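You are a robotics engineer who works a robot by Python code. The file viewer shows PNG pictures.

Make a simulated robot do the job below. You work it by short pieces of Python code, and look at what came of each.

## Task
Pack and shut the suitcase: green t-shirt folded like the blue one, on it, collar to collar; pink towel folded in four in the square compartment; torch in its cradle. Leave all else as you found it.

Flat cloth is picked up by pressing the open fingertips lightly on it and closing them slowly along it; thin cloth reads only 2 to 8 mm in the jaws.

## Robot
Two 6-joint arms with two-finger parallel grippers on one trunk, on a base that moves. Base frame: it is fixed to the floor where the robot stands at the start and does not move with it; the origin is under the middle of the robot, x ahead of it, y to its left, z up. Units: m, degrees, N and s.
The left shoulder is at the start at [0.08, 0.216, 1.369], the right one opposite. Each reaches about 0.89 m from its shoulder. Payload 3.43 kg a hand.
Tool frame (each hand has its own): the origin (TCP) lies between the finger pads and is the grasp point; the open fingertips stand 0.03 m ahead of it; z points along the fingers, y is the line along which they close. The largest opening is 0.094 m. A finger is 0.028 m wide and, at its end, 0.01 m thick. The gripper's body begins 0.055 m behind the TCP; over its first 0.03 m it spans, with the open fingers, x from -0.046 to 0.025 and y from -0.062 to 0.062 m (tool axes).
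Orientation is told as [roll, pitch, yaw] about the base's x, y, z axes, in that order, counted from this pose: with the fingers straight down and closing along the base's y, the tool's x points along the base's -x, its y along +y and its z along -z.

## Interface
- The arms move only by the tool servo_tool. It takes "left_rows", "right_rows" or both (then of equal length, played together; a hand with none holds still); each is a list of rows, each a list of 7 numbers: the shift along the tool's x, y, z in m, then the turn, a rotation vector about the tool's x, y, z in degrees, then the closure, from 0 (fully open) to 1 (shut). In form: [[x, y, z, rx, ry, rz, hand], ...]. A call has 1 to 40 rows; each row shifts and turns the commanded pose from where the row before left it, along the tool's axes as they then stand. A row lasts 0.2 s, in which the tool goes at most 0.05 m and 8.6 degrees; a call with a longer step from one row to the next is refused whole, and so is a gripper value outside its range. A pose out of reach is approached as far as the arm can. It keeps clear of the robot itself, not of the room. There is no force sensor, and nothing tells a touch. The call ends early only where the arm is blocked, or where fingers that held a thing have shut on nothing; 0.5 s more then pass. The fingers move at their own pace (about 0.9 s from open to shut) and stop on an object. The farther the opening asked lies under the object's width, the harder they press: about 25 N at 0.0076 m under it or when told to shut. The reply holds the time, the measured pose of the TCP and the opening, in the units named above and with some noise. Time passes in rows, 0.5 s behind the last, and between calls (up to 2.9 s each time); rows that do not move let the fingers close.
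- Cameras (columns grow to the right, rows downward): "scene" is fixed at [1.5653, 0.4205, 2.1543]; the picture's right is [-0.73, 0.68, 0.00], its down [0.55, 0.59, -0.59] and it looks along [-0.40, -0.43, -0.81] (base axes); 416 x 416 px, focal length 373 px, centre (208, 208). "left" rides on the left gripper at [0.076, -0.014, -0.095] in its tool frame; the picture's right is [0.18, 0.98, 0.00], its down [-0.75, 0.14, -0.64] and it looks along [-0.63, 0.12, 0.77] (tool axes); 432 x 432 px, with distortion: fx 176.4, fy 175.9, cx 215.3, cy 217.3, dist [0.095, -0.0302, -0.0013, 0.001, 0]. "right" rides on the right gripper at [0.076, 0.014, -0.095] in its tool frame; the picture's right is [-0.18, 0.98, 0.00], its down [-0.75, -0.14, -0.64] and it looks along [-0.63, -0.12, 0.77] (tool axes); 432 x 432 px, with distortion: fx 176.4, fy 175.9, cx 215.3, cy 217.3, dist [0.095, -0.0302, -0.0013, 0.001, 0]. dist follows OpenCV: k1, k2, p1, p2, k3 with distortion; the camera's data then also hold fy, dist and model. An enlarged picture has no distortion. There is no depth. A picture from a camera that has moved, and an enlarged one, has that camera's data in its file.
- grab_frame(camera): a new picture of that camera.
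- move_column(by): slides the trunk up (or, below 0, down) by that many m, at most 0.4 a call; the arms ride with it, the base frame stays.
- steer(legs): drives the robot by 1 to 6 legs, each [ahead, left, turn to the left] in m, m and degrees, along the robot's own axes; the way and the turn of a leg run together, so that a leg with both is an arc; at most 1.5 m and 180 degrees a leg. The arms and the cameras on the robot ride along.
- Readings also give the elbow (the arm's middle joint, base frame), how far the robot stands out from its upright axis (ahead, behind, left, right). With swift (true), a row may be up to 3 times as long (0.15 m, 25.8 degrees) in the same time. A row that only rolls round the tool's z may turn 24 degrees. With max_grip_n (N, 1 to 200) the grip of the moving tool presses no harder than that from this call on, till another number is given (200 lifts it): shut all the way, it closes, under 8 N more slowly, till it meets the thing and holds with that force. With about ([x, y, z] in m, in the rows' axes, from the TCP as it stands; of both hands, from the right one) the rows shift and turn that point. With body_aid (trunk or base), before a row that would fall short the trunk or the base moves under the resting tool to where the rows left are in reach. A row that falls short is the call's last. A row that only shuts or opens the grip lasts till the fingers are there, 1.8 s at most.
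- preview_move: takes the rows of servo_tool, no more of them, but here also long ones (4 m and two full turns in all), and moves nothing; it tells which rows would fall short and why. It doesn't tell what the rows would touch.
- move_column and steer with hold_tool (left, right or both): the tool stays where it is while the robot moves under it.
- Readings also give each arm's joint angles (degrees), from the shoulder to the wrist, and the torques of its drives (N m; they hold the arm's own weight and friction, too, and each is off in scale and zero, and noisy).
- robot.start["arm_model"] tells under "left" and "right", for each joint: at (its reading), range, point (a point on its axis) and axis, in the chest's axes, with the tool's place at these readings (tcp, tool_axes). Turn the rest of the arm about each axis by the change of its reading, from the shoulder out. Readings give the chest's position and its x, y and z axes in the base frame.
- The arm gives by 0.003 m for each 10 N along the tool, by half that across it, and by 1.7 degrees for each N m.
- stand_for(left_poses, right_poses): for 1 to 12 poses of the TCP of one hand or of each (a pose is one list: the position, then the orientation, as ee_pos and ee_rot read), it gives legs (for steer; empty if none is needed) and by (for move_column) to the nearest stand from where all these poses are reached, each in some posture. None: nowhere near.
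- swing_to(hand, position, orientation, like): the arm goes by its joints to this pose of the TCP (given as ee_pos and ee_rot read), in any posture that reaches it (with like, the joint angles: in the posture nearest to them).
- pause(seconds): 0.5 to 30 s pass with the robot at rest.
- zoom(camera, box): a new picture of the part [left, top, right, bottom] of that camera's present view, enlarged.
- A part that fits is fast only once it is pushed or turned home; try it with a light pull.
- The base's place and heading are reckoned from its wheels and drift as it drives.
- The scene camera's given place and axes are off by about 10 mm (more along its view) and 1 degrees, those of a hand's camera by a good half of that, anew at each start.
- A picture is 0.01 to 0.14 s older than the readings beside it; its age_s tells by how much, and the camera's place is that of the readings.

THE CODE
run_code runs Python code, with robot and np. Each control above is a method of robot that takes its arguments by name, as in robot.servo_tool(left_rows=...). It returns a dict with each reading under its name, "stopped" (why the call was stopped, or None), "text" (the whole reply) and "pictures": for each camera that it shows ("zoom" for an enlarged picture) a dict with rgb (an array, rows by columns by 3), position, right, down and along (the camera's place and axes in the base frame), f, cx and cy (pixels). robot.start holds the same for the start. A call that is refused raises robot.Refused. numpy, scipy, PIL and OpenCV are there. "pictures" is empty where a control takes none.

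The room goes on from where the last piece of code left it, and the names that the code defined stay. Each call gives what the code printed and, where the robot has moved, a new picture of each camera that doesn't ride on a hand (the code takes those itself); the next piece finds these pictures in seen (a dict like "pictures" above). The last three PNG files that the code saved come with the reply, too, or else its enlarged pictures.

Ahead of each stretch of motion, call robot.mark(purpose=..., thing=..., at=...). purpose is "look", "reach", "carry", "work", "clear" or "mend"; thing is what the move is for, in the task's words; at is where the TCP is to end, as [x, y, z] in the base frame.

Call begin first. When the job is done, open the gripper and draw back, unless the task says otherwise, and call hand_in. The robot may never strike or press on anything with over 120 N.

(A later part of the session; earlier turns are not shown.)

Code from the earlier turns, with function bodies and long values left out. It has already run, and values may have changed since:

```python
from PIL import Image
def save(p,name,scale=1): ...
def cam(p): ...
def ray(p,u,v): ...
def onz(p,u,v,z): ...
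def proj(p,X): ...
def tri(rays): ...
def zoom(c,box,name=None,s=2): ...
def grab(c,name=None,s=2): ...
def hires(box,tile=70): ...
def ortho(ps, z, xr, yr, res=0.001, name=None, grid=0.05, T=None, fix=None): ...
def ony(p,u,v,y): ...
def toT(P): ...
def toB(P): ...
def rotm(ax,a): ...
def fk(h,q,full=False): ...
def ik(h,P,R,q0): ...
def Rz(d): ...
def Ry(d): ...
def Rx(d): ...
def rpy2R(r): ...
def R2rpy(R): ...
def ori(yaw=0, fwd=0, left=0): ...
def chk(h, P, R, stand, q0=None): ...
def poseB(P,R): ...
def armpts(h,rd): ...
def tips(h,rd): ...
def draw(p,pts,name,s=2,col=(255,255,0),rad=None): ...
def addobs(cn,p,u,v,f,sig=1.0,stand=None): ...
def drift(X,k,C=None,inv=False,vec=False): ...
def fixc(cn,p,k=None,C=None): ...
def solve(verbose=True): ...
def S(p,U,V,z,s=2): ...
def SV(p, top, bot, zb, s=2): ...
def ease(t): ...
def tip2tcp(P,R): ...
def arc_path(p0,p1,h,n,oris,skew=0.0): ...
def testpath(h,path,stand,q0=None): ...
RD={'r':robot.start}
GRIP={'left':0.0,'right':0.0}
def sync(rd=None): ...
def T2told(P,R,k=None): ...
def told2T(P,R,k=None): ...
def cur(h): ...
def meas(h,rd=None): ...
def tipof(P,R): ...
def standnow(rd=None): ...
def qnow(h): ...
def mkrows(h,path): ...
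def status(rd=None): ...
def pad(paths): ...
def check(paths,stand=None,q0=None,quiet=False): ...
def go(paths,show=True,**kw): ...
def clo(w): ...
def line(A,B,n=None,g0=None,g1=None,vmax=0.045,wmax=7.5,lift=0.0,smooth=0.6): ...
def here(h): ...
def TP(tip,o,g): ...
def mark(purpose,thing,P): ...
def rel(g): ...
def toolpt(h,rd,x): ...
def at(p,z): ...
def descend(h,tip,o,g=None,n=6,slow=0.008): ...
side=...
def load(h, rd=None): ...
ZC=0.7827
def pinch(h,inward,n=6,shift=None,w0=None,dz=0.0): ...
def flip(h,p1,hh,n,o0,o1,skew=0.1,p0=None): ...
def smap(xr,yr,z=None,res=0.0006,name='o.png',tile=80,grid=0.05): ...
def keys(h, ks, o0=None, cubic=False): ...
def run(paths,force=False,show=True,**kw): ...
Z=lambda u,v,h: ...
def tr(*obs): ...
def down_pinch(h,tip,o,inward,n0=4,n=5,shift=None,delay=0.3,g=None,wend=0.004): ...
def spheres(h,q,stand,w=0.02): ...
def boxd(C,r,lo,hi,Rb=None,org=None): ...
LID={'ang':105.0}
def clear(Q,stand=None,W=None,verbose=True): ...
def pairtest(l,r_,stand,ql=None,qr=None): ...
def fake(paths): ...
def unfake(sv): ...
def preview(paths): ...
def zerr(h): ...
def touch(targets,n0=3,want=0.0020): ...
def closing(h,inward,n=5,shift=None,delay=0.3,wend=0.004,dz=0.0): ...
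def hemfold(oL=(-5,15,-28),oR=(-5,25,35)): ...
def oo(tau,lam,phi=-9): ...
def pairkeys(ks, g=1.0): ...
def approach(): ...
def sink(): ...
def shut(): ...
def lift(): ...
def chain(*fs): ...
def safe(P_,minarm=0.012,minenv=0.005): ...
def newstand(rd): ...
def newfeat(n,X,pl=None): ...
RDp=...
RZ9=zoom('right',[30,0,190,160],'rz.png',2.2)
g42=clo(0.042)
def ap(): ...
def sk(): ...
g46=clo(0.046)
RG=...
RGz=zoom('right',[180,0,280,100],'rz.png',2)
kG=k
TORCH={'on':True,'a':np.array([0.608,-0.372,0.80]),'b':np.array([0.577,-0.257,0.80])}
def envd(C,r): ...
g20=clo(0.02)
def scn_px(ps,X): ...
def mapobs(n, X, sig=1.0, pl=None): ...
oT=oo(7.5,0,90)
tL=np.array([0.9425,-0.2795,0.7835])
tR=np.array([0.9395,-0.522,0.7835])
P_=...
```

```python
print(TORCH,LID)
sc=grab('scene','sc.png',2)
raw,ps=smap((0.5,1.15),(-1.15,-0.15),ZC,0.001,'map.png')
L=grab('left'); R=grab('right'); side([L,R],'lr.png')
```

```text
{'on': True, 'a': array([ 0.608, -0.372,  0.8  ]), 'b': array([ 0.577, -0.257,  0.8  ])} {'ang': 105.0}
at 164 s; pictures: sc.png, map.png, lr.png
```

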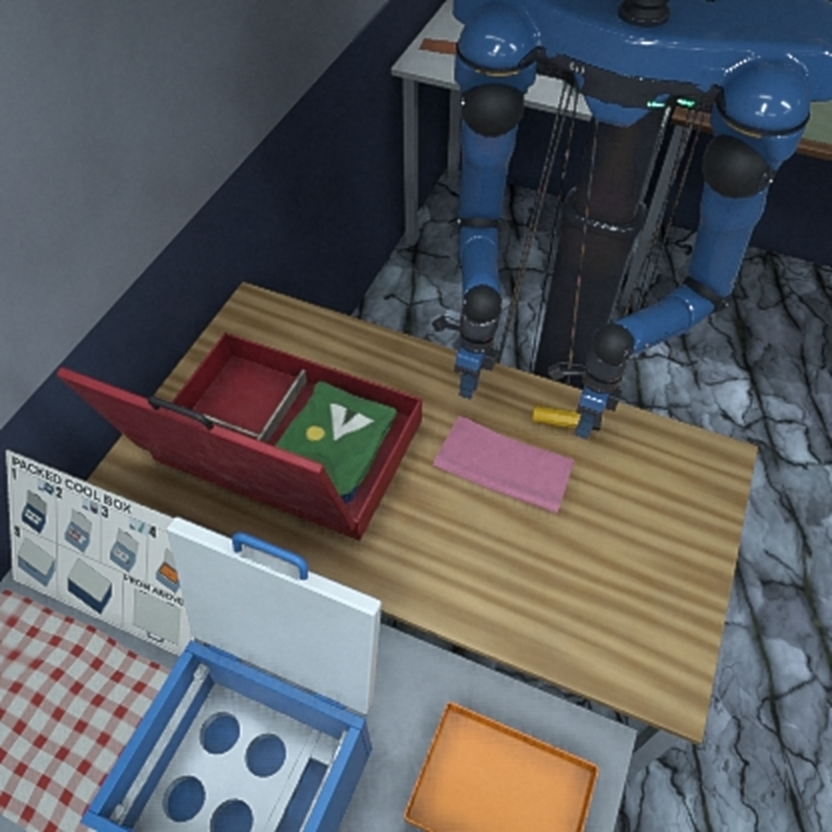

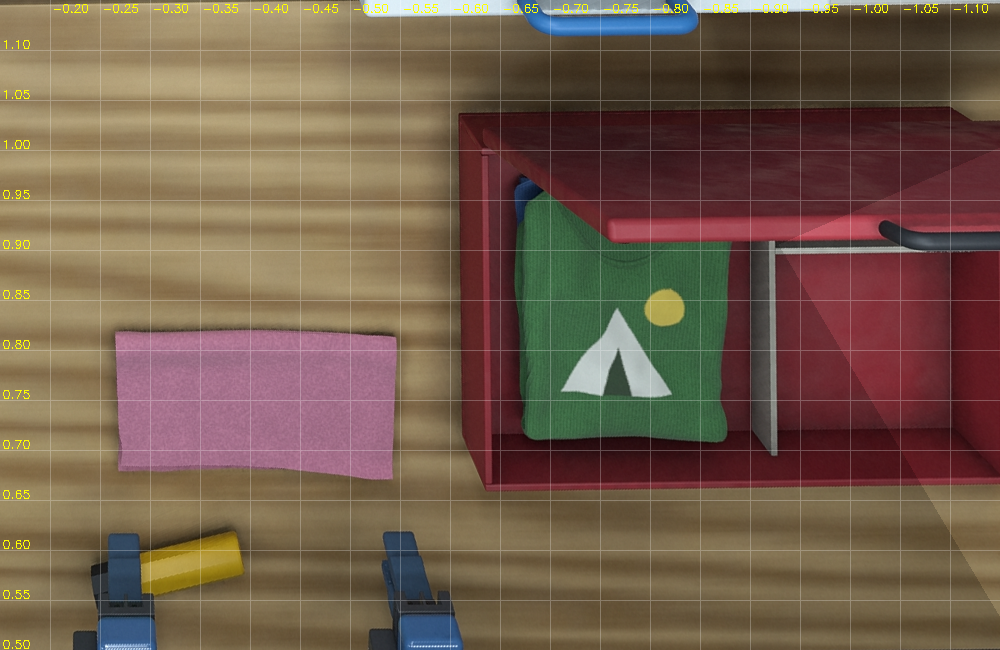

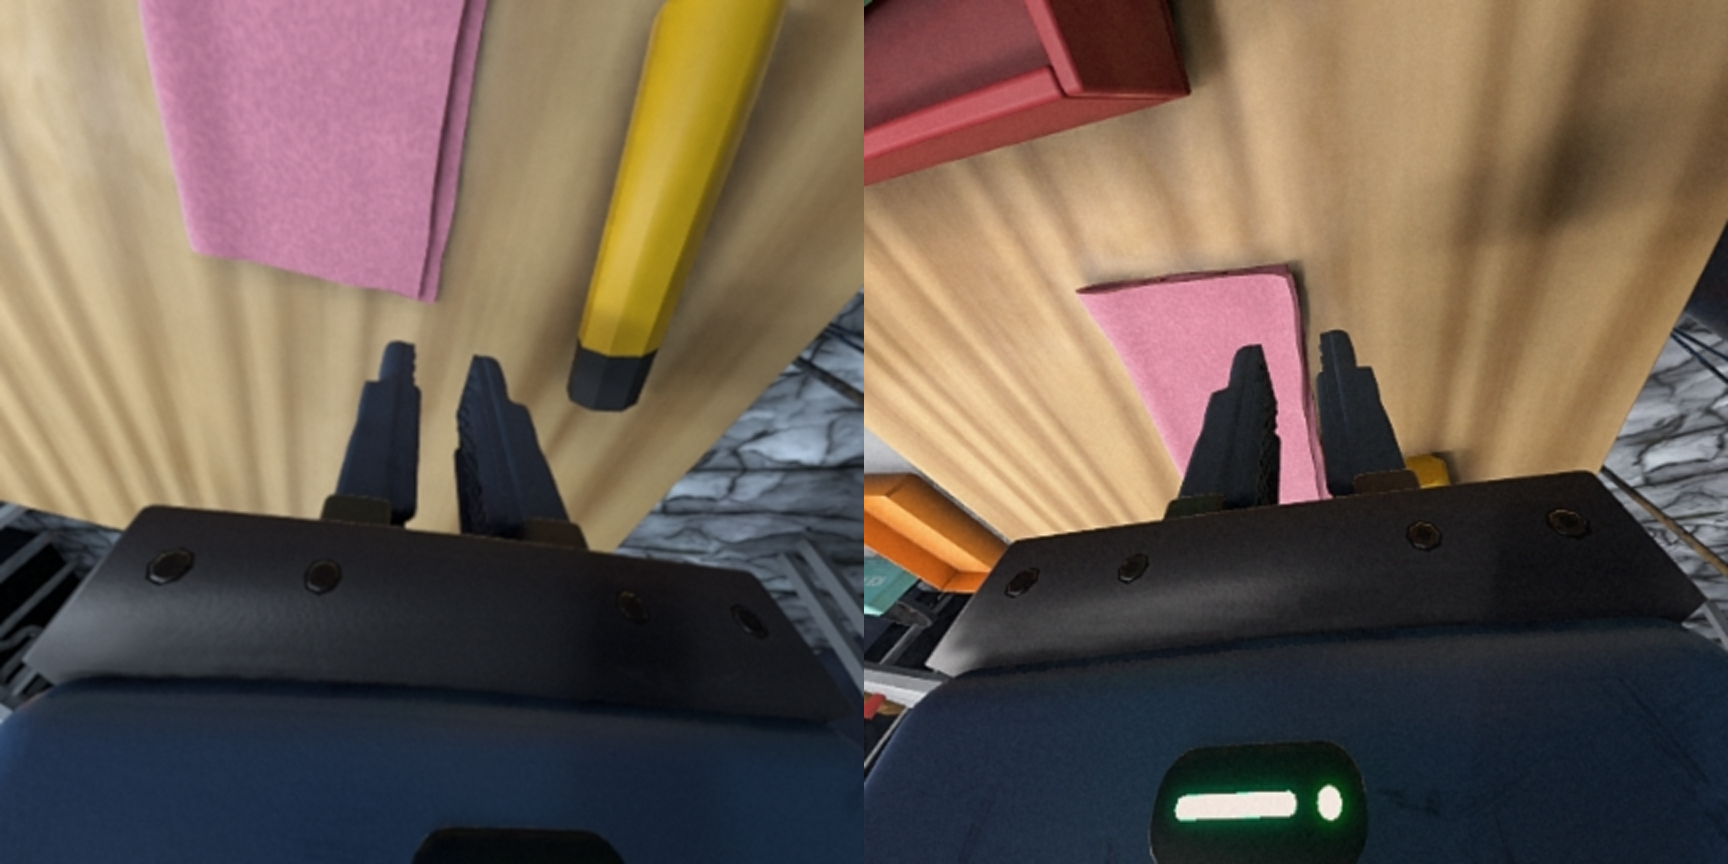

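```python
for n in ['RZ9','RDp','RGz','RG']:
    p=globals().get(n); print(n, None if p is None else (np.asarray(p['rgb']).shape, toT(np.array(p['position'])).round(3)))
side([RZ9,RGz],'cr.png')
side([RDp,RG],'cr2.png')
a=ortho([fixc('left',L)],0.80,(0.52,0.68),(-0.42,-0.2),0.0004,None,0.02,T=toB)
Lz=zoom('left',[240,0,432,192+20]) if False else None
ortho([fixc('left',L)],0.80,(0.52,0.68),(-0.42,-0.2),0.0003,'t.png',0.02,T=toB)
print(RD['r']['text'])
```

```text
RZ9 ((432, 432, 3), array([ 0.679, -0.969,  1.066]))
RDp ((432, 432, 3), array([ 0.679, -0.969,  1.066]))
RGz ((432, 432, 3), array([ 0.596, -1.06 ,  1.197]))
RG ((432, 432, 3), array([ 0.596, -1.06 ,  1.197]))
clock: 163.9
left_ee_pos: [0.7153, 0.0142, 0.9022]
left_ee_rot: [-10.2, 0.2, 114.3]
left_gripper_width: 0.0198
left_joint angles: [-26.6, -20.4, 0.0, 129.0, -4.4, -99.2, 115.5]
left_joint torques: [-1.2, 4.0, 0.33, 6.91, -0.27, 0.1, -0.23]
left_elbow: [0.369, 0.012, 1.038]
right_ee_pos: [0.8204, -0.2189, 0.9026]
right_ee_rot: [-9.9, -0.1, 114.2]
right_gripper_width: 0.0204
right_joint angles: [-20.9, -21.9, 0.0, 130.0, -3.5, -98.8, -69.9]
right_joint torques: [0.66, 2.01, 1.26, 6.95, -0.07, 0.08, -0.31]
right_elbow: [0.567, -0.456, 1.041]
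left joints allow a turn about the tool's z of: [280.0, -50.0]
right joints allow a turn about the tool's z of: [240.0, -100.0]
trunk travel left (down, up): [-0.722, 0.118]
robot x, y, heading: [0.4751, -0.2242, 24.0]
stands out: [0.35, 0.4, 0.36, 0.37]
chest position: [0.4767, -0.2206, 1.3907]
chest axes: [[0.9118, 0.4107, -0.0001], [-0.4107, 0.9118, 0.0], [0.0001, 0.0001, 1.0]]
at 164 s; pictures: cr.png, cr2.png, t.png
```

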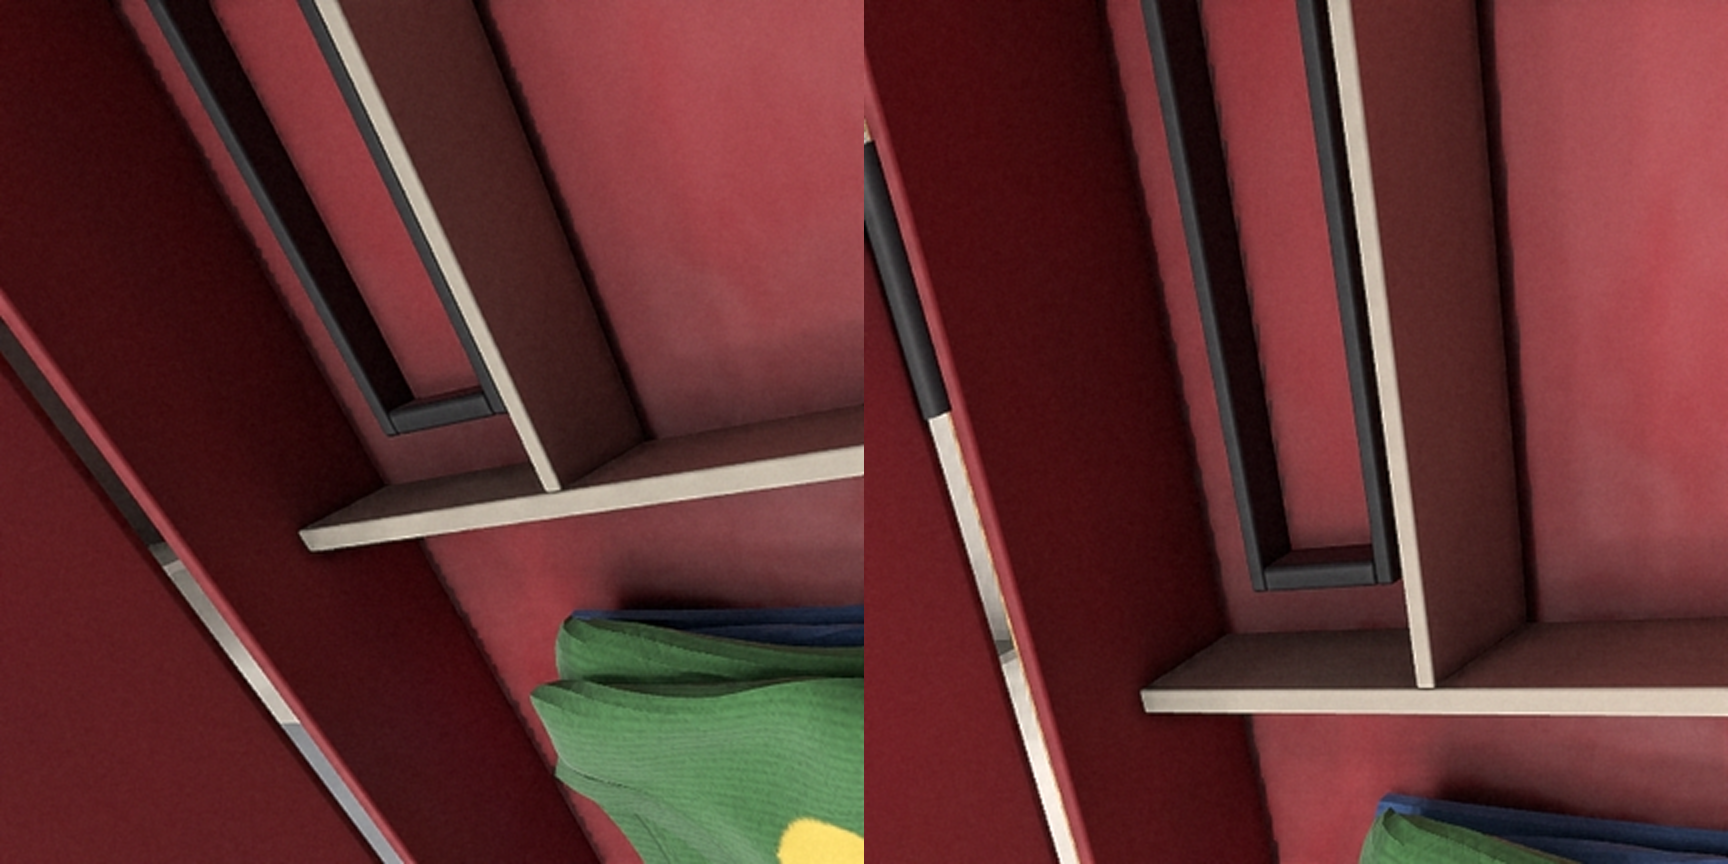

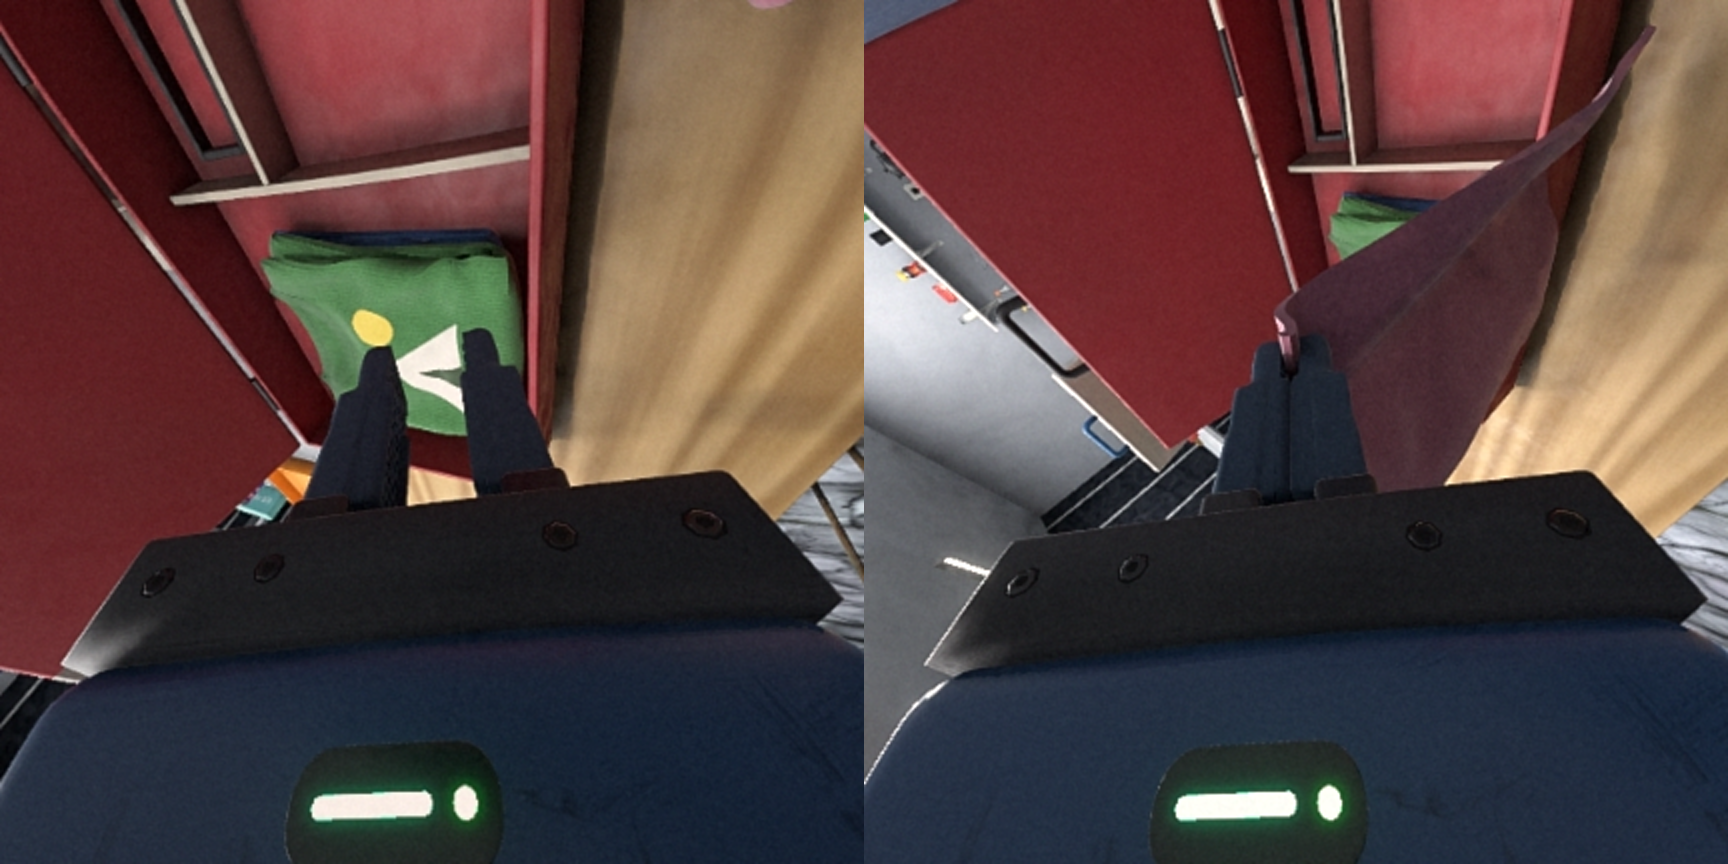

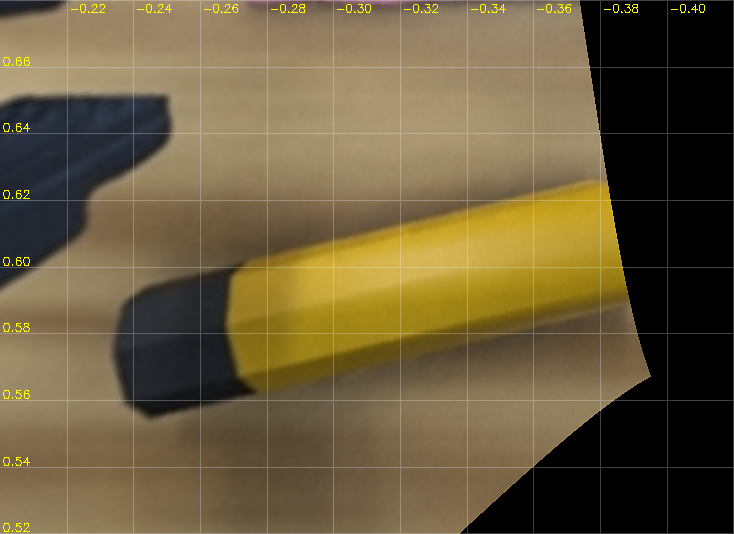

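```python
TZ1=zoom('left',[256,100,366,210]); TZ2=zoom('left',[290,0,400,110]); side([TZ1,TZ2],'a.png')
TS=zoom('scene',[255,185,315,245],'b.png',2)
TZ3=zoom('right',[230,190,320,280],'c.png',2)
```

```text
at 164 s; pictures: a.png, b.png, c.png
```

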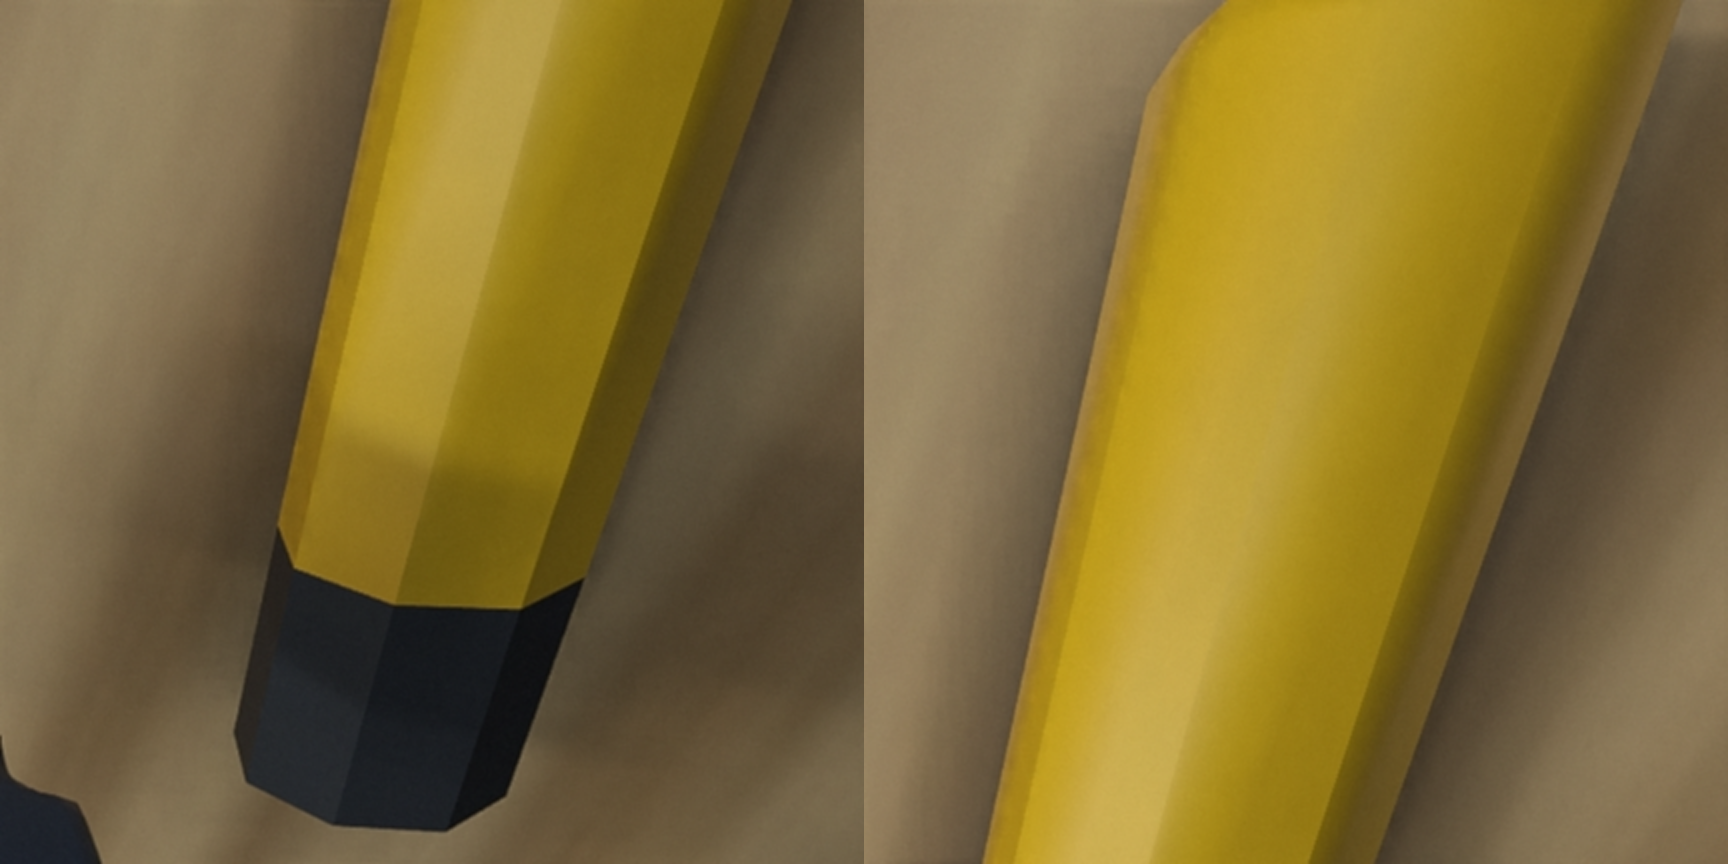

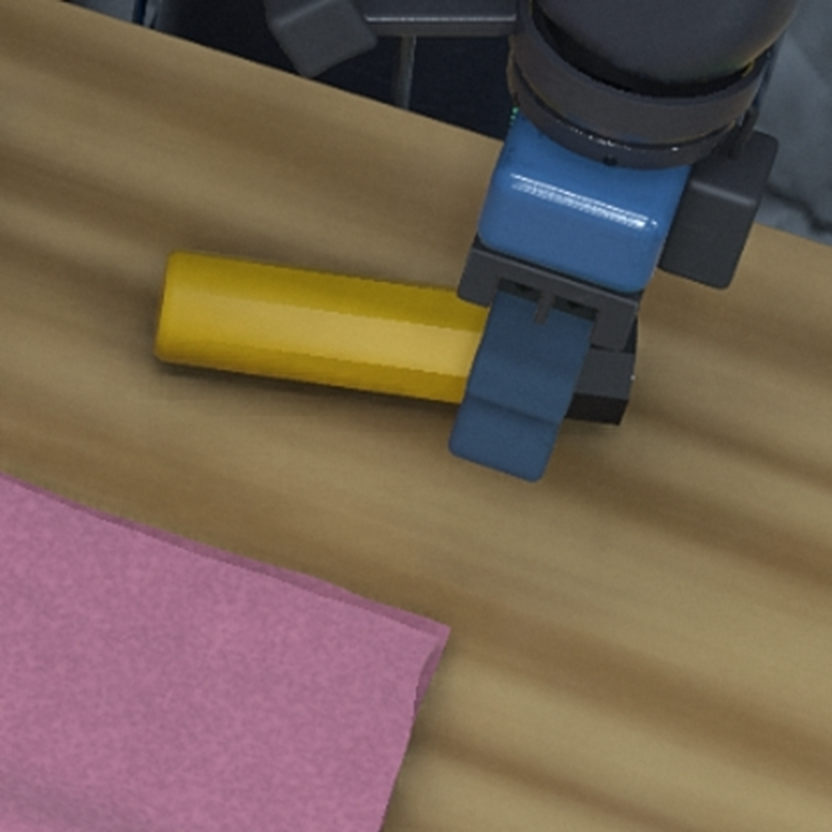

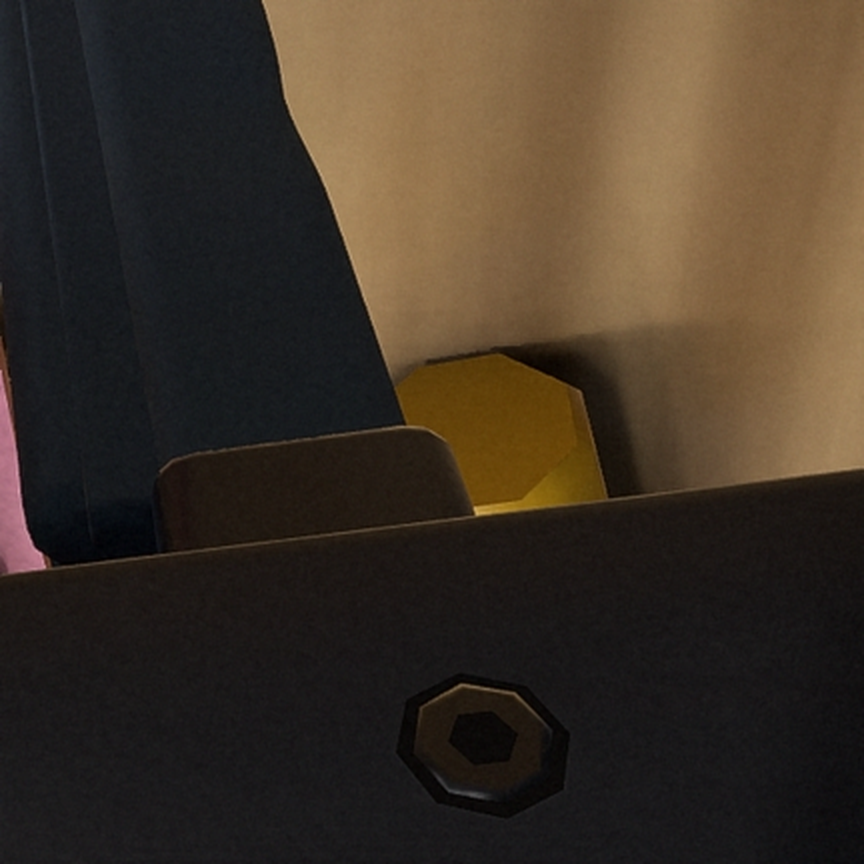

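```python
from scipy.optimize import least_squares
ZT=0.7817
def tv(x,t,k):
    u,v,ang,Lh,a=x[:5]; d=np.array([-np.sin(np.radians(ang)),np.cos(np.radians(ang)),0]); n=np.array([d[1],-d[0],0]); s=a*np.tan(np.pi/8)
    y,z=[(a,-s),(a,s),(s,a),(-s,a),(-a,s),(-a,-s),(-s,-a),(s,-a)][k]
    return np.array([u,v,ZT+a+z])+d*t+n*y
def res(x):
    r=[]; c=fixc('left',TZ1); Lh=x[3]/2
    for k,p in enumerate([(278,527),(294,568),(396,604),(521,609),(585,577)]): r+=list(proj(c,toB(tv(x,Lh-x[5],k)))[0]*2-p)
    for k,p in enumerate([(234,735),(246,781),(335,824),(447,831),(506,795)]): r+=list(proj(c,toB(tv(x,Lh,k)))[0]*2-p)
    r+=list(proj(fixc('left',TZ2),toB(tv(x,-Lh+0.001,0)))[0]*2-(284,97))
    c=fixc('scene',TS)
    r+=list(proj(c,toB(tv(x,Lh,0)))[0]*2-(620,423)+x[6:8]); r+=list(proj(c,toB(tv(x,-Lh,0)))[0]*2-(155,358)+x[6:8])
    return np.array(r)
s=least_squares(res,[0.592,-0.315,15,0.15,0.018,0.03,0,0],x_scale=[.001,.001,1,.001,.001,.001,3,3]); TX=s.x; print(TX.round(4),s.fun.round(0))
draw(fixc('right',TZ3),[toB(tv(TX,-TX[3]/2,k)) for k in range(8)],'c.png')
# cradle corners from the two older pictures
for nm,a,b in [('far outer top',(388,435),(1253-864,590)),('far inner top',(391,409),(1264-864,566)),('near inner top',(484,393),(1373-864,561)),('far inner floor',(415,398),(1291-864,549)),('div cross',(552,490),(1426-864,686))]:
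    print(nm,tr(('right',RZ9,2,a[0],a[1],2),('right',RGz,kG,b[0],b[1],2)))
for st in [(0.36,-0.83,0,1.39),(0.36,-0.82,-20,1.39),(0.36,-0.80,-20,1.35),(0.36,-0.78,-25,1.39),(0.36,-0.75,-25,1.35)]:
    o=[]
    for h,tip,oo_ in [('left',(0.975,-1.0,0.805),oo(-8,0,90)),('left',(0.975,-1.0,0.88),oo(-12,0,90)),('right',(0.82,-1.045,0.795),ori and (0,0,8)),('right',(0.82,-0.93,0.97),(0,15,0))]:
        R_=ori(*oo_); q,e=testpath(h,[(tip2tcp(np.array(tip),R_),R_)],st); o.append((q[0].round(0).tolist(),float(e[0].round(4))))
    print(st,o)
```

```text
[ 0.5916 -0.3143 13.5512  0.1445  0.0173  0.0327 -5.8645 -2.5964] [ 1. -2.  1.  0. -1.  1. -1.  0. -0. -0.  1. -3.  1.  1. -1.  2. -1.  1.  0.  1. -1. -1. -5.  0.  5. -0.]
far outer top (array([ 1.011, -0.918,  0.014]), array([0.0004, 0.0004]))
far inner top (array([ 1.005, -0.923,  0.013]), array([0.0001, 0.0001]))
near inner top (array([ 0.962, -0.924,  0.015]), array([0.0005, 0.0005]))
far inner floor (array([ 1.003, -0.924,  0.004]), array([0.0005, 0.0005]))
div cross (array([ 0.922, -0.906,  0.044]), array([0.0006, 0.0006]))
(0.36, -0.83, 0, 1.39) [([-37.0, 60.0, 2.0, -5.0, -54.0, 130.0], 0.0396), ([-38.0, 55.0, 23.0, -8.0, -69.0, 131.0], 0.0001), ([5.0, 4.0, 92.0, 8.0, -97.0, -4.0], 0.0), ([-20.0, 5.0, 123.0, -6.0, -113.0, 17.0], 0.0)]
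(0.36, -0.82, -20, 1.39) [([-19.0, 38.0, 42.0, -5.0, -74.0, 131.0], 0.0), ([-20.0, 33.0, 64.0, -8.0, -88.0, 130.0], 0.0), ([-17.0, 17.0, 75.0, 8.0, -92.0, -3.0], 0.0), ([-37.0, 15.0, 109.0, -5.0, -109.0, 15.0], 0.0)]
(0.36, -0.8, -20, 1.35) [([-21.0, 39.0, 47.0, -5.0, -81.0, 131.0], 0.0), ([-22.0, 36.0, 66.0, -8.0, -93.0, 131.0], 0.0001), ([-14.0, 17.0, 82.0, 8.0, -100.0, -5.0], 0.0), ([-34.0, 18.0, 113.0, -4.0, -115.0, 12.0], 0.0068)]
(0.36, -0.78, -25, 1.39) [([-17.0, 40.0, 38.0, -6.0, -72.0, 134.0], 0.0), ([-18.0, 34.0, 62.0, -8.0, -88.0, 133.0], 0.0001), ([-17.0, 21.0, 68.0, 8.0, -91.0, -8.0], 0.0), ([-36.0, 17.0, 107.0, -3.0, -108.0, 9.0], 0.0)]
(0.36, -0.75, -25, 1.35) [([-19.0, 44.0, 39.0, -6.0, -77.0, 135.0], 0.0), ([-21.0, 39.0, 61.0, -9.0, -91.0, 135.0], 0.0), ([-13.0, 22.0, 75.0, 8.0, -98.0, -11.0], 0.0), ([-32.0, 19.0, 111.0, -2.0, -115.0, 6.0], 0.0014)]
at 164 s; pictures: c.png
```

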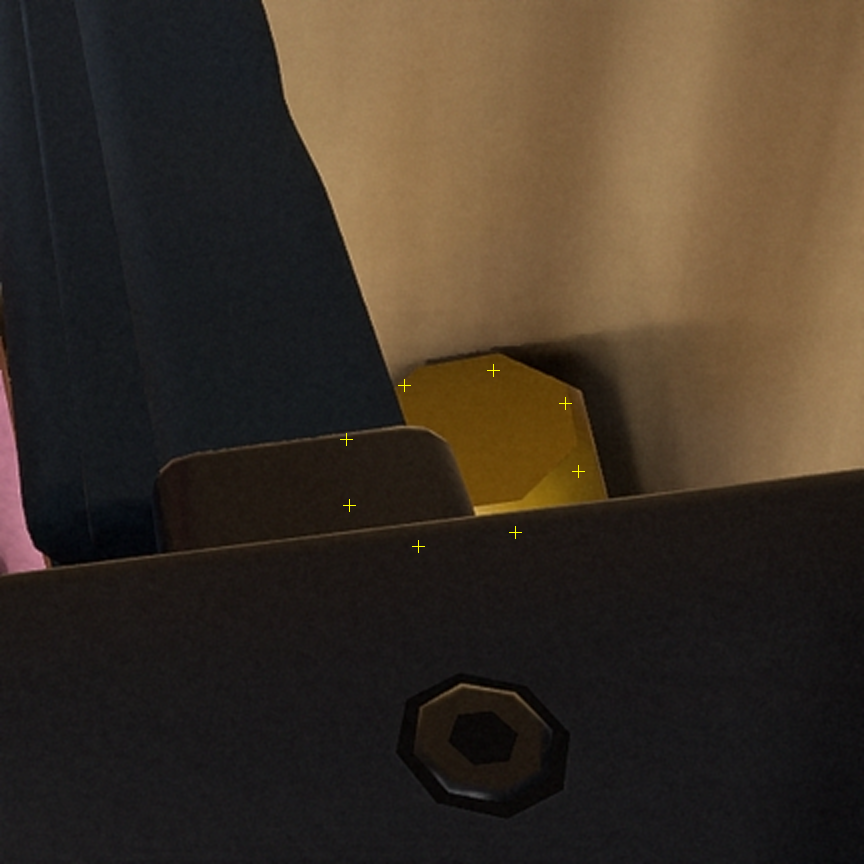

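```python
a=ortho([fixc('right',R)],ZT+0.005,(0.66,0.85),(-0.57,-0.45),0.0003,'a.png',0.02,T=toB)
b=ortho([fixc('left',L)],ZT+0.005,(0.66,0.85),(-0.36,-0.24),0.0003,'b.png',0.02,T=toB)
Image.fromarray(np.concatenate([np.array(Image.open('b.png')),np.array(Image.open('a.png'))],1)).save('ab.png')
raw,ps=smap((0.66,0.85),(-0.57,-0.24),ZT+0.006,0.0003,'map.png',60,0.02)
RZ=zoom('right',[95,115,235,175+80],'c.png',2)
```

```text
at 164 s; pictures: ab.png, map.png, c.png
```

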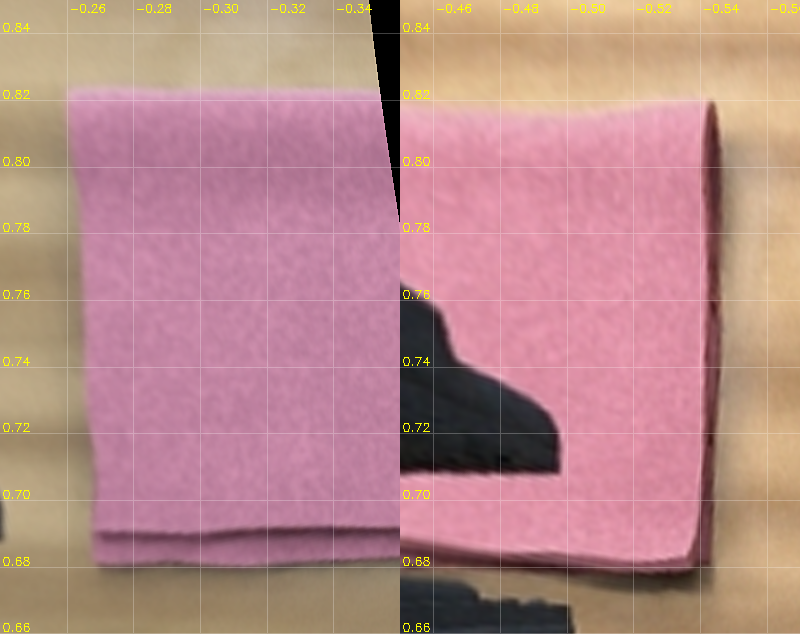

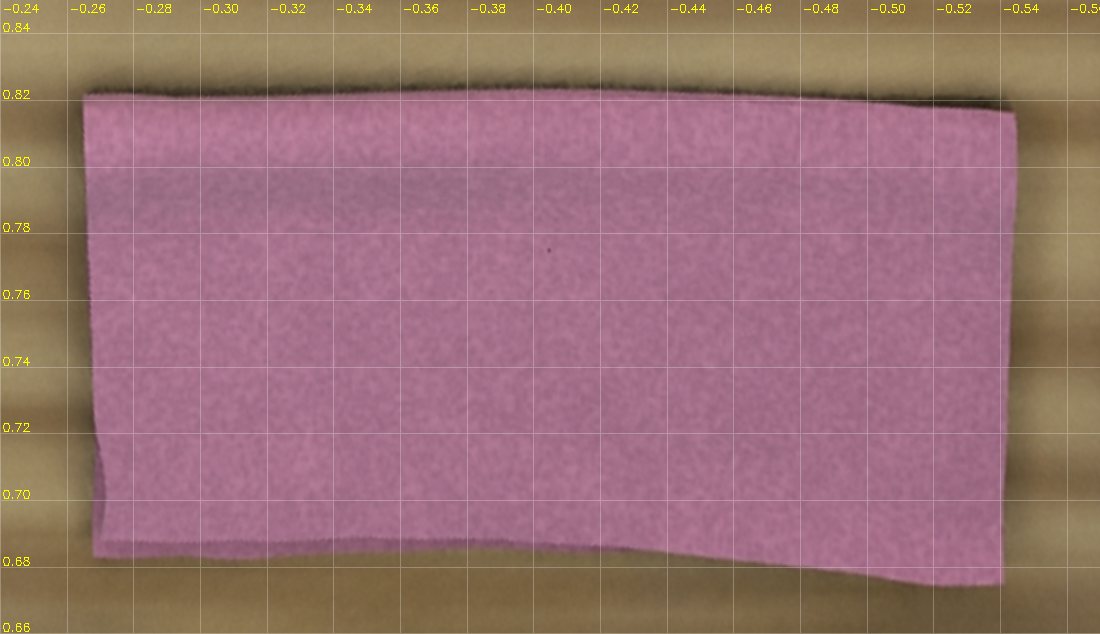

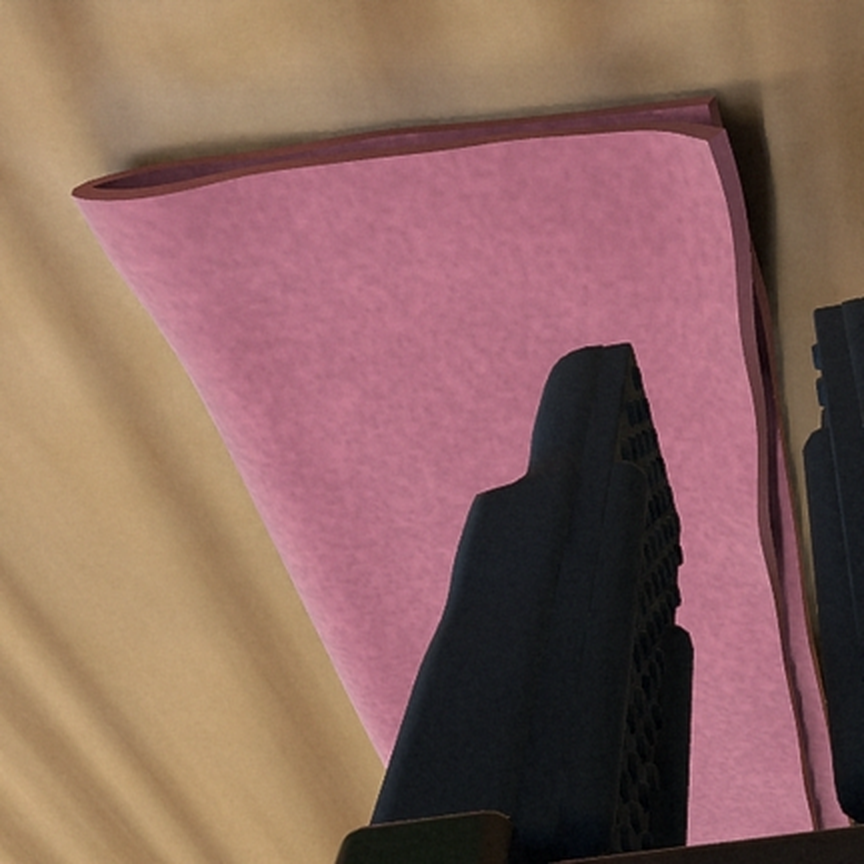

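```python
TORCH['on']=False
TC=np.array([0.5918,-0.3148,0.795]); oT=(103.5,0,0); g60=clo(0.06)
P1={'left':keys('left',[(4,TC+[0.012,0.008,0.05],(100,3,0),g60),(6,TC+[0,0,0.02],oT,g60),(8,TC,oT,g60)])}
print(safe(P1,minenv=0.0))
for p in P1['left']: print(tipof(p[0],p[1]).round(3),round((1-p[2])*0.094,3))
```

```text
left 8 ikerr 0.0001 at 7 qmin [ -41.  -22.  116.   -4. -101.  118.] qmax [-28. -21. 129.   0. -95. 145.] dq 7.9 step 0.025 4.0
clear {}
every row is in reach
True
[ 0.657 -0.275  0.87 ] 0.03
[ 0.639 -0.286  0.864] 0.04
[ 0.618 -0.298  0.855] 0.05
[ 0.604 -0.307  0.845] 0.06
[ 0.596 -0.312  0.831] 0.06
[ 0.592 -0.315  0.815] 0.06
[ 0.592 -0.315  0.802] 0.06
[ 0.592 -0.315  0.795] 0.06
at 164 s; pictures: scene
```

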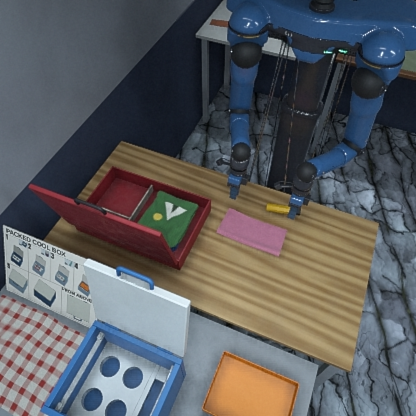

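```python
mark('reach','torch',TC+[0,0,0.03])
P1['left']=P1['left']+[(P1['left'][-1][0],P1['left'][-1][1],clo(0.024))]
rd=run(P1); status()
LT=grab('left','a.png')
print(meas('left')[0], load('left'))
```

```text
left 9 ikerr 0.0001 at 7 qmin [ -41.  -22.  116.   -4. -101.  118.] qmax [-28. -21. 129.   0. -95. 145.] dq 7.9 step 0.025 4.0
left tip [ 0.5924 -0.3146  0.7949] err mm [ 0.6  0.3 -0.1] deg [-0.2 -0.1 -0.2] w 0.0345 q [-41. -22. 116.   0. -94. 144.] tq [-0.55  3.23  6.82 -0.08  0.05 -0.21]
right tip [ 0.6647 -0.525   0.8725] err mm [-0.2 -0.1 -0.1] deg [ 0.1  0.1 -0. ] w 0.0204 q [-21. -22. 130.  -4. -99. -70.] tq [ 0.38  1.76  7.31 -0.19  0.13 -0.25]
stand [ 0.346 -0.386  0.009  1.391] clock 166.7 stopped None
left tip [ 0.5924 -0.3146  0.7949] err mm [ 0.6  0.3 -0.1] deg [-0.2 -0.1 -0.2] w 0.0345 q [-41. -22. 116.   0. -94. 144.] tq [-0.55  3.23  6.82 -0.08  0.05 -0.21]
right tip [ 0.6647 -0.525   0.8725] err mm [-0.2 -0.1 -0.1] deg [ 0.1  0.1 -0. ] w 0.0204 q [-21. -22. 130.  -4. -99. -70.] tq [ 0.38  1.76  7.31 -0.19  0.13 -0.25]
stand [ 0.346 -0.386  0.009  1.391] clock 166.7 stopped None
[ 0.59235971 -0.31451769  0.8249    ] (np.float64(-3.7), np.float64(1.9))
at 167 s; pictures: scene, a.png
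```

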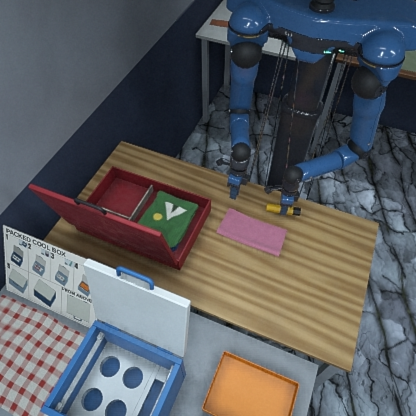

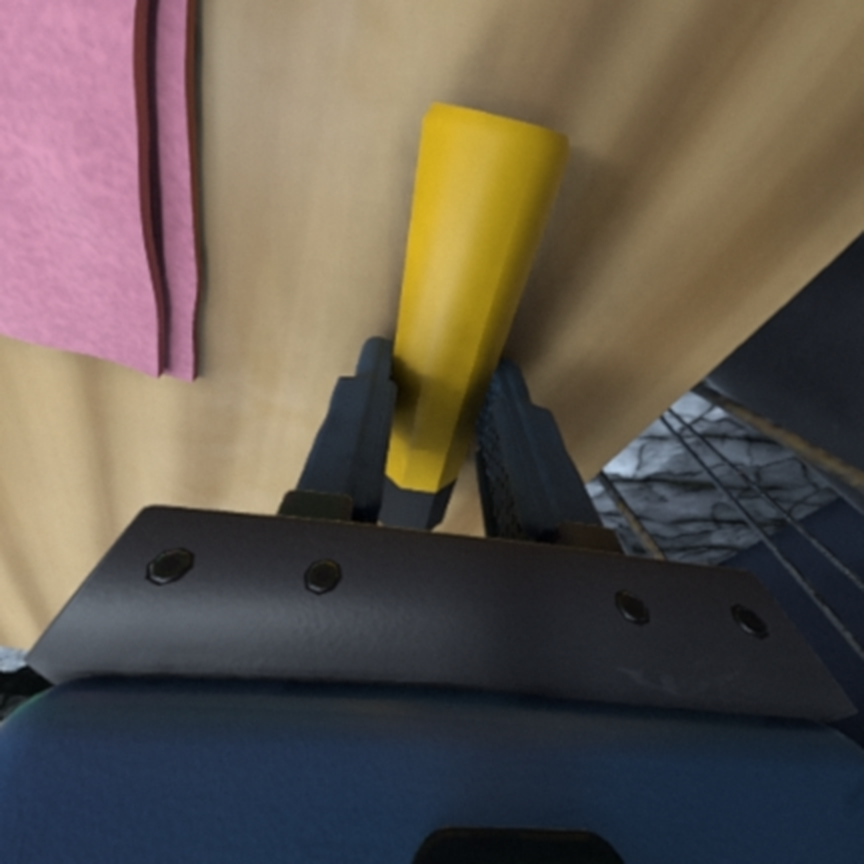

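```python
gT=GRIP['left']
PK=np.array([0.745,-0.5253,0.7862]); oP=(0,0,10)
LP=np.array([0.60,-0.10,0.915]); oLP=oo(-15,0,97)
def fA(): return {'left':keys('left',[(3,TC+[0,0.006,0.045],(103,3,0),gT),(12,LP,oLP,gT)]),
                  'right':keys('right',[(12,PK+[0,0,0.022],oP,g46),(15,PK,oP,g46)])}
def fB(): return {'right':closing('right',[0,1,0],n=6,wend=0.009,dz=0.0012),'left':[here('left')]}
def fC(): return {'right':keys('right',[(2,(0.745,-0.493,0.812),(0,0,8),1),(7,(0.747,-0.405,0.868),(0,0,-8),1),(13,(0.749,-0.305,0.806),(0,0,-20),1),(17,(0.749,-0.25,0.815),(0,0,-20),g20)]),'left':[here('left')]}
PA=fA(); safe(PA,minenv=-0.01)
PP=chain(fA,fB,fC); safe(PP,minenv=-0.01)
for p in PA['right']: print(tipof(p[0],p[1]).round(3),round((1-p[2])*0.094,3))
```

```text
left 15 ikerr 0.0002 at 11 qmin [ -42.  -38.  118.   -4. -100.   69.] qmax [ 29. -22. 145.   5. -93. 145.] dq 14.5 step 0.035 2.0
right 15 ikerr 0.0001 at 10 qmin [ -21.  -22.  101.   -3. -100.  -68.] qmax [ -6.  -5. 130.  10. -94.   8.] dq 9.8 step 0.013 11.4
clear {'r_case': (0.008, 14)}
left hand would fall short: row 10, 11, 12, 13, 14, 15 (row 10: the arm would meet the robot's body; short by 0.01 m and 1.0 degrees; no clear posture reaches the last pose from here; it does with the base 0.0 m ahead and 0.1 to the left; it does with the tool turned by [3.0, 14.0, 3.0] degrees about the base axes; with body_aid the robot looks for a place from which the rows are in reach)
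NOT SAFE
left 40 ikerr 0.0002 at 15 qmin [ -42.  -38.  118.   -4. -100.   69.] qmax [ 29. -22. 145.   5. -93. 145.] dq 14.5 step 0.035 2.0
right 40 ikerr 0.0002 at 23 qmin [ -53.  -22.   51.  -13. -113.  -68.] qmax [ -6.  33. 130.  10. -94.  53.] dq 9.8 step 0.026 11.4
clear {'arms': (0.05, 39), 'r_case': (0.008, 14)}
left hand would fall short: row 10, 11, 12, 13, 14, 15, 16, 17, 18, 19, 20, 21, 22, 23, 24, 25, 26, 27, 28, 29, 30, 31, 32, 33, 34, 35, 36, 37, 38, 39, 40 (row 10: the arm would meet the robot's body; short by 0.01 m and 1.0 degrees; no clear posture reaches the last pose from here; it does with the base 0.0 m ahead and 0.1 to the left; it does with the tool turned by [3.0, 14.0, 3.0] degrees about the base axes; with body_aid the robot looks for a place from which the rows are in reach)
NOT SAFE
[ 0.667 -0.525  0.872] 0.022
[ 0.671 -0.525  0.87 ] 0.024
[ 0.678 -0.525  0.866] 0.026
[ 0.686 -0.525  0.862] 0.029
[ 0.695 -0.525  0.856] 0.031
[ 0.705 -0.525  0.85 ] 0.033
[ 0.715 -0.525  0.843] 0.035
[ 0.724 -0.525  0.836] 0.037
[ 0.732 -0.525  0.829] 0.039
[ 0.739 -0.525  0.822] 0.042
[ 0.743 -0.525  0.815] 0.044
[ 0.745 -0.525  0.808] 0.046
[ 0.745 -0.525  0.8  ] 0.046
[ 0.745 -0.525  0.79 ] 0.046
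[ 0.745 -0.525  0.786] 0.046
at 167 s; pictures: scene
```

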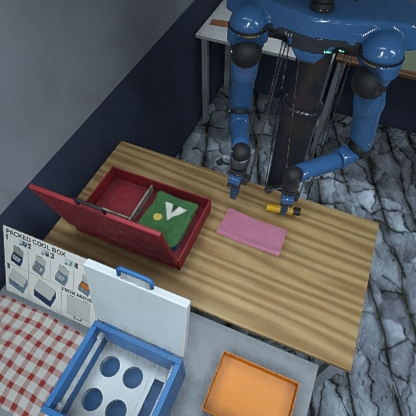

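```python
LP=np.array([0.655,-0.085,0.91]); oLP=oo(-12,0,97)
def fA(): return {'left':keys('left',[(3,TC+[0.002,0.006,0.04],(103,3,0),gT),(13,LP,oLP,gT)]),
                  'right':keys('right',[(2,(0.673,-0.525,0.870),(77,8,1),clo(0.025)),(7,(0.715,-0.525,0.848),(39,4,6),clo(0.037)),(12,PK+[-0.001,0,0.022],(4,0,10),g46),(15,PK,oP,g46)])}
PA=fA(); print(safe(PA,minenv=-0.01))
PP=chain(fA,fB,fC); safe(PP,minenv=-0.01)
```

```text
left 15 ikerr 0.0001 at 12 qmin [ -42.  -30.  118.   -3. -103.   75.] qmax [ 24. -22. 138.   3. -96. 145.] dq 11.4 step 0.035 1.5
right 15 ikerr 0.0001 at 12 qmin [ -20.  -21.  101.   -3. -101.  -66.] qmax [ -6.  -6. 129.  10. -94.   7.] dq 7.6 step 0.011 8.8
clear {'r_case': (0.008, 14)}
left hand would fall short: row 13, 14, 15 (row 13: the arm would meet the robot's body; short by 0.005 m and 0.0 degrees; the last pose is in reach with the trunk moved by -0.05 m; with body_aid the robot looks for a place from which the rows are in reach)
NOT SAFE
False
left 40 ikerr 0.0001 at 23 qmin [ -42.  -30.  118.   -3. -103.   75.] qmax [ 24. -22. 138.   3. -96. 145.] dq 11.4 step 0.035 1.5
right 40 ikerr 0.0002 at 23 qmin [ -53.  -21.   51.  -13. -113.  -66.] qmax [ -6.  33. 129.  10. -94.  53.] dq 7.6 step 0.026 8.8
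clear {'arms': (0.01, 39), 'r_case': (0.008, 14)}
left hand would fall short: row 13, 14, 15, 16, 17, 18, 19, 20, 21, 22, 23, 24, 25, 26, 27, 28, 29, 30, 31, 32, 33, 34, 35, 36, 37, 38, 39, 40 (row 13: the arm would meet the robot's body; short by 0.005 m and 0.0 degrees; the last pose is in reach with the trunk moved by -0.05 m; with body_aid the robot looks for a place from which the rows are in reach)
NOT SAFE
at 167 s; pictures: scene
```

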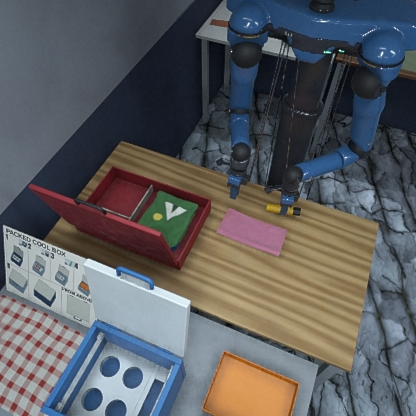

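```python
def fA(): return {'left':keys('left',[(3,TC+[0.003,0.006,0.04],(103,2,0),gT),(13,LP,oLP,gT)]),
                  'right':keys('right',[(2,(0.673,-0.525,0.870),(78,8,1),clo(0.025)),(7,(0.715,-0.525,0.848),(40,4,6),clo(0.037)),(12,PK+[-0.001,0,0.022],(5,0,10),g46),(15,PK,oP,g46)])}
def fC(): return {'right':keys('right',[(2,(0.745,-0.493,0.812),(0,0,8),1),(7,(0.747,-0.405,0.868),(0,0,-8),1),(13,(0.749,-0.305,0.806),(0,0,-20),1),(17,(0.749,-0.255,0.815),(0,0,-12),g20)]),'left':[here('left')]}
for LP,oLP in [(np.array([0.66,-0.06,0.895]),oo(-4,0,100)),(np.array([0.68,-0.04,0.90]),oo(-5,0,100))]:
    PP=chain(fA,fB,fC); print(LP,safe(PP,minenv=-0.01))
```

```text
left 40 ikerr 0.0001 at 12 qmin [ -41.  -26.  118.   -2. -111.   74.] qmax [ 26. -15. 134.   1. -96. 144.] dq 11.4 step 0.038 0.9
right 40 ikerr 0.0002 at 23 qmin [ -51.  -21.   62.  -13. -113.  -66.] qmax [ -6.  26. 129.  10. -94.  50.] dq 7.6 step 0.026 8.7
clear {'arms': (0.026, 38), 'r_case': (0.008, 14)}
every row is in reach
[ 0.66  -0.06   0.895] True
left 40 ikerr 0.0001 at 12 qmin [ -41.  -26.  118.   -2. -111.   72.] qmax [ 28. -11. 133.   2. -96. 144.] dq 11.9 step 0.042 0.9
right 40 ikerr 0.0002 at 23 qmin [ -51.  -21.   62.  -13. -113.  -66.] qmax [ -6.  26. 129.  10. -94.  50.] dq 7.6 step 0.026 8.7
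clear {'arms': (0.03, 39), 'r_case': (0.008, 14)}
every row is in reach
[ 0.68 -0.04  0.9 ] True
at 167 s; pictures: scene
```

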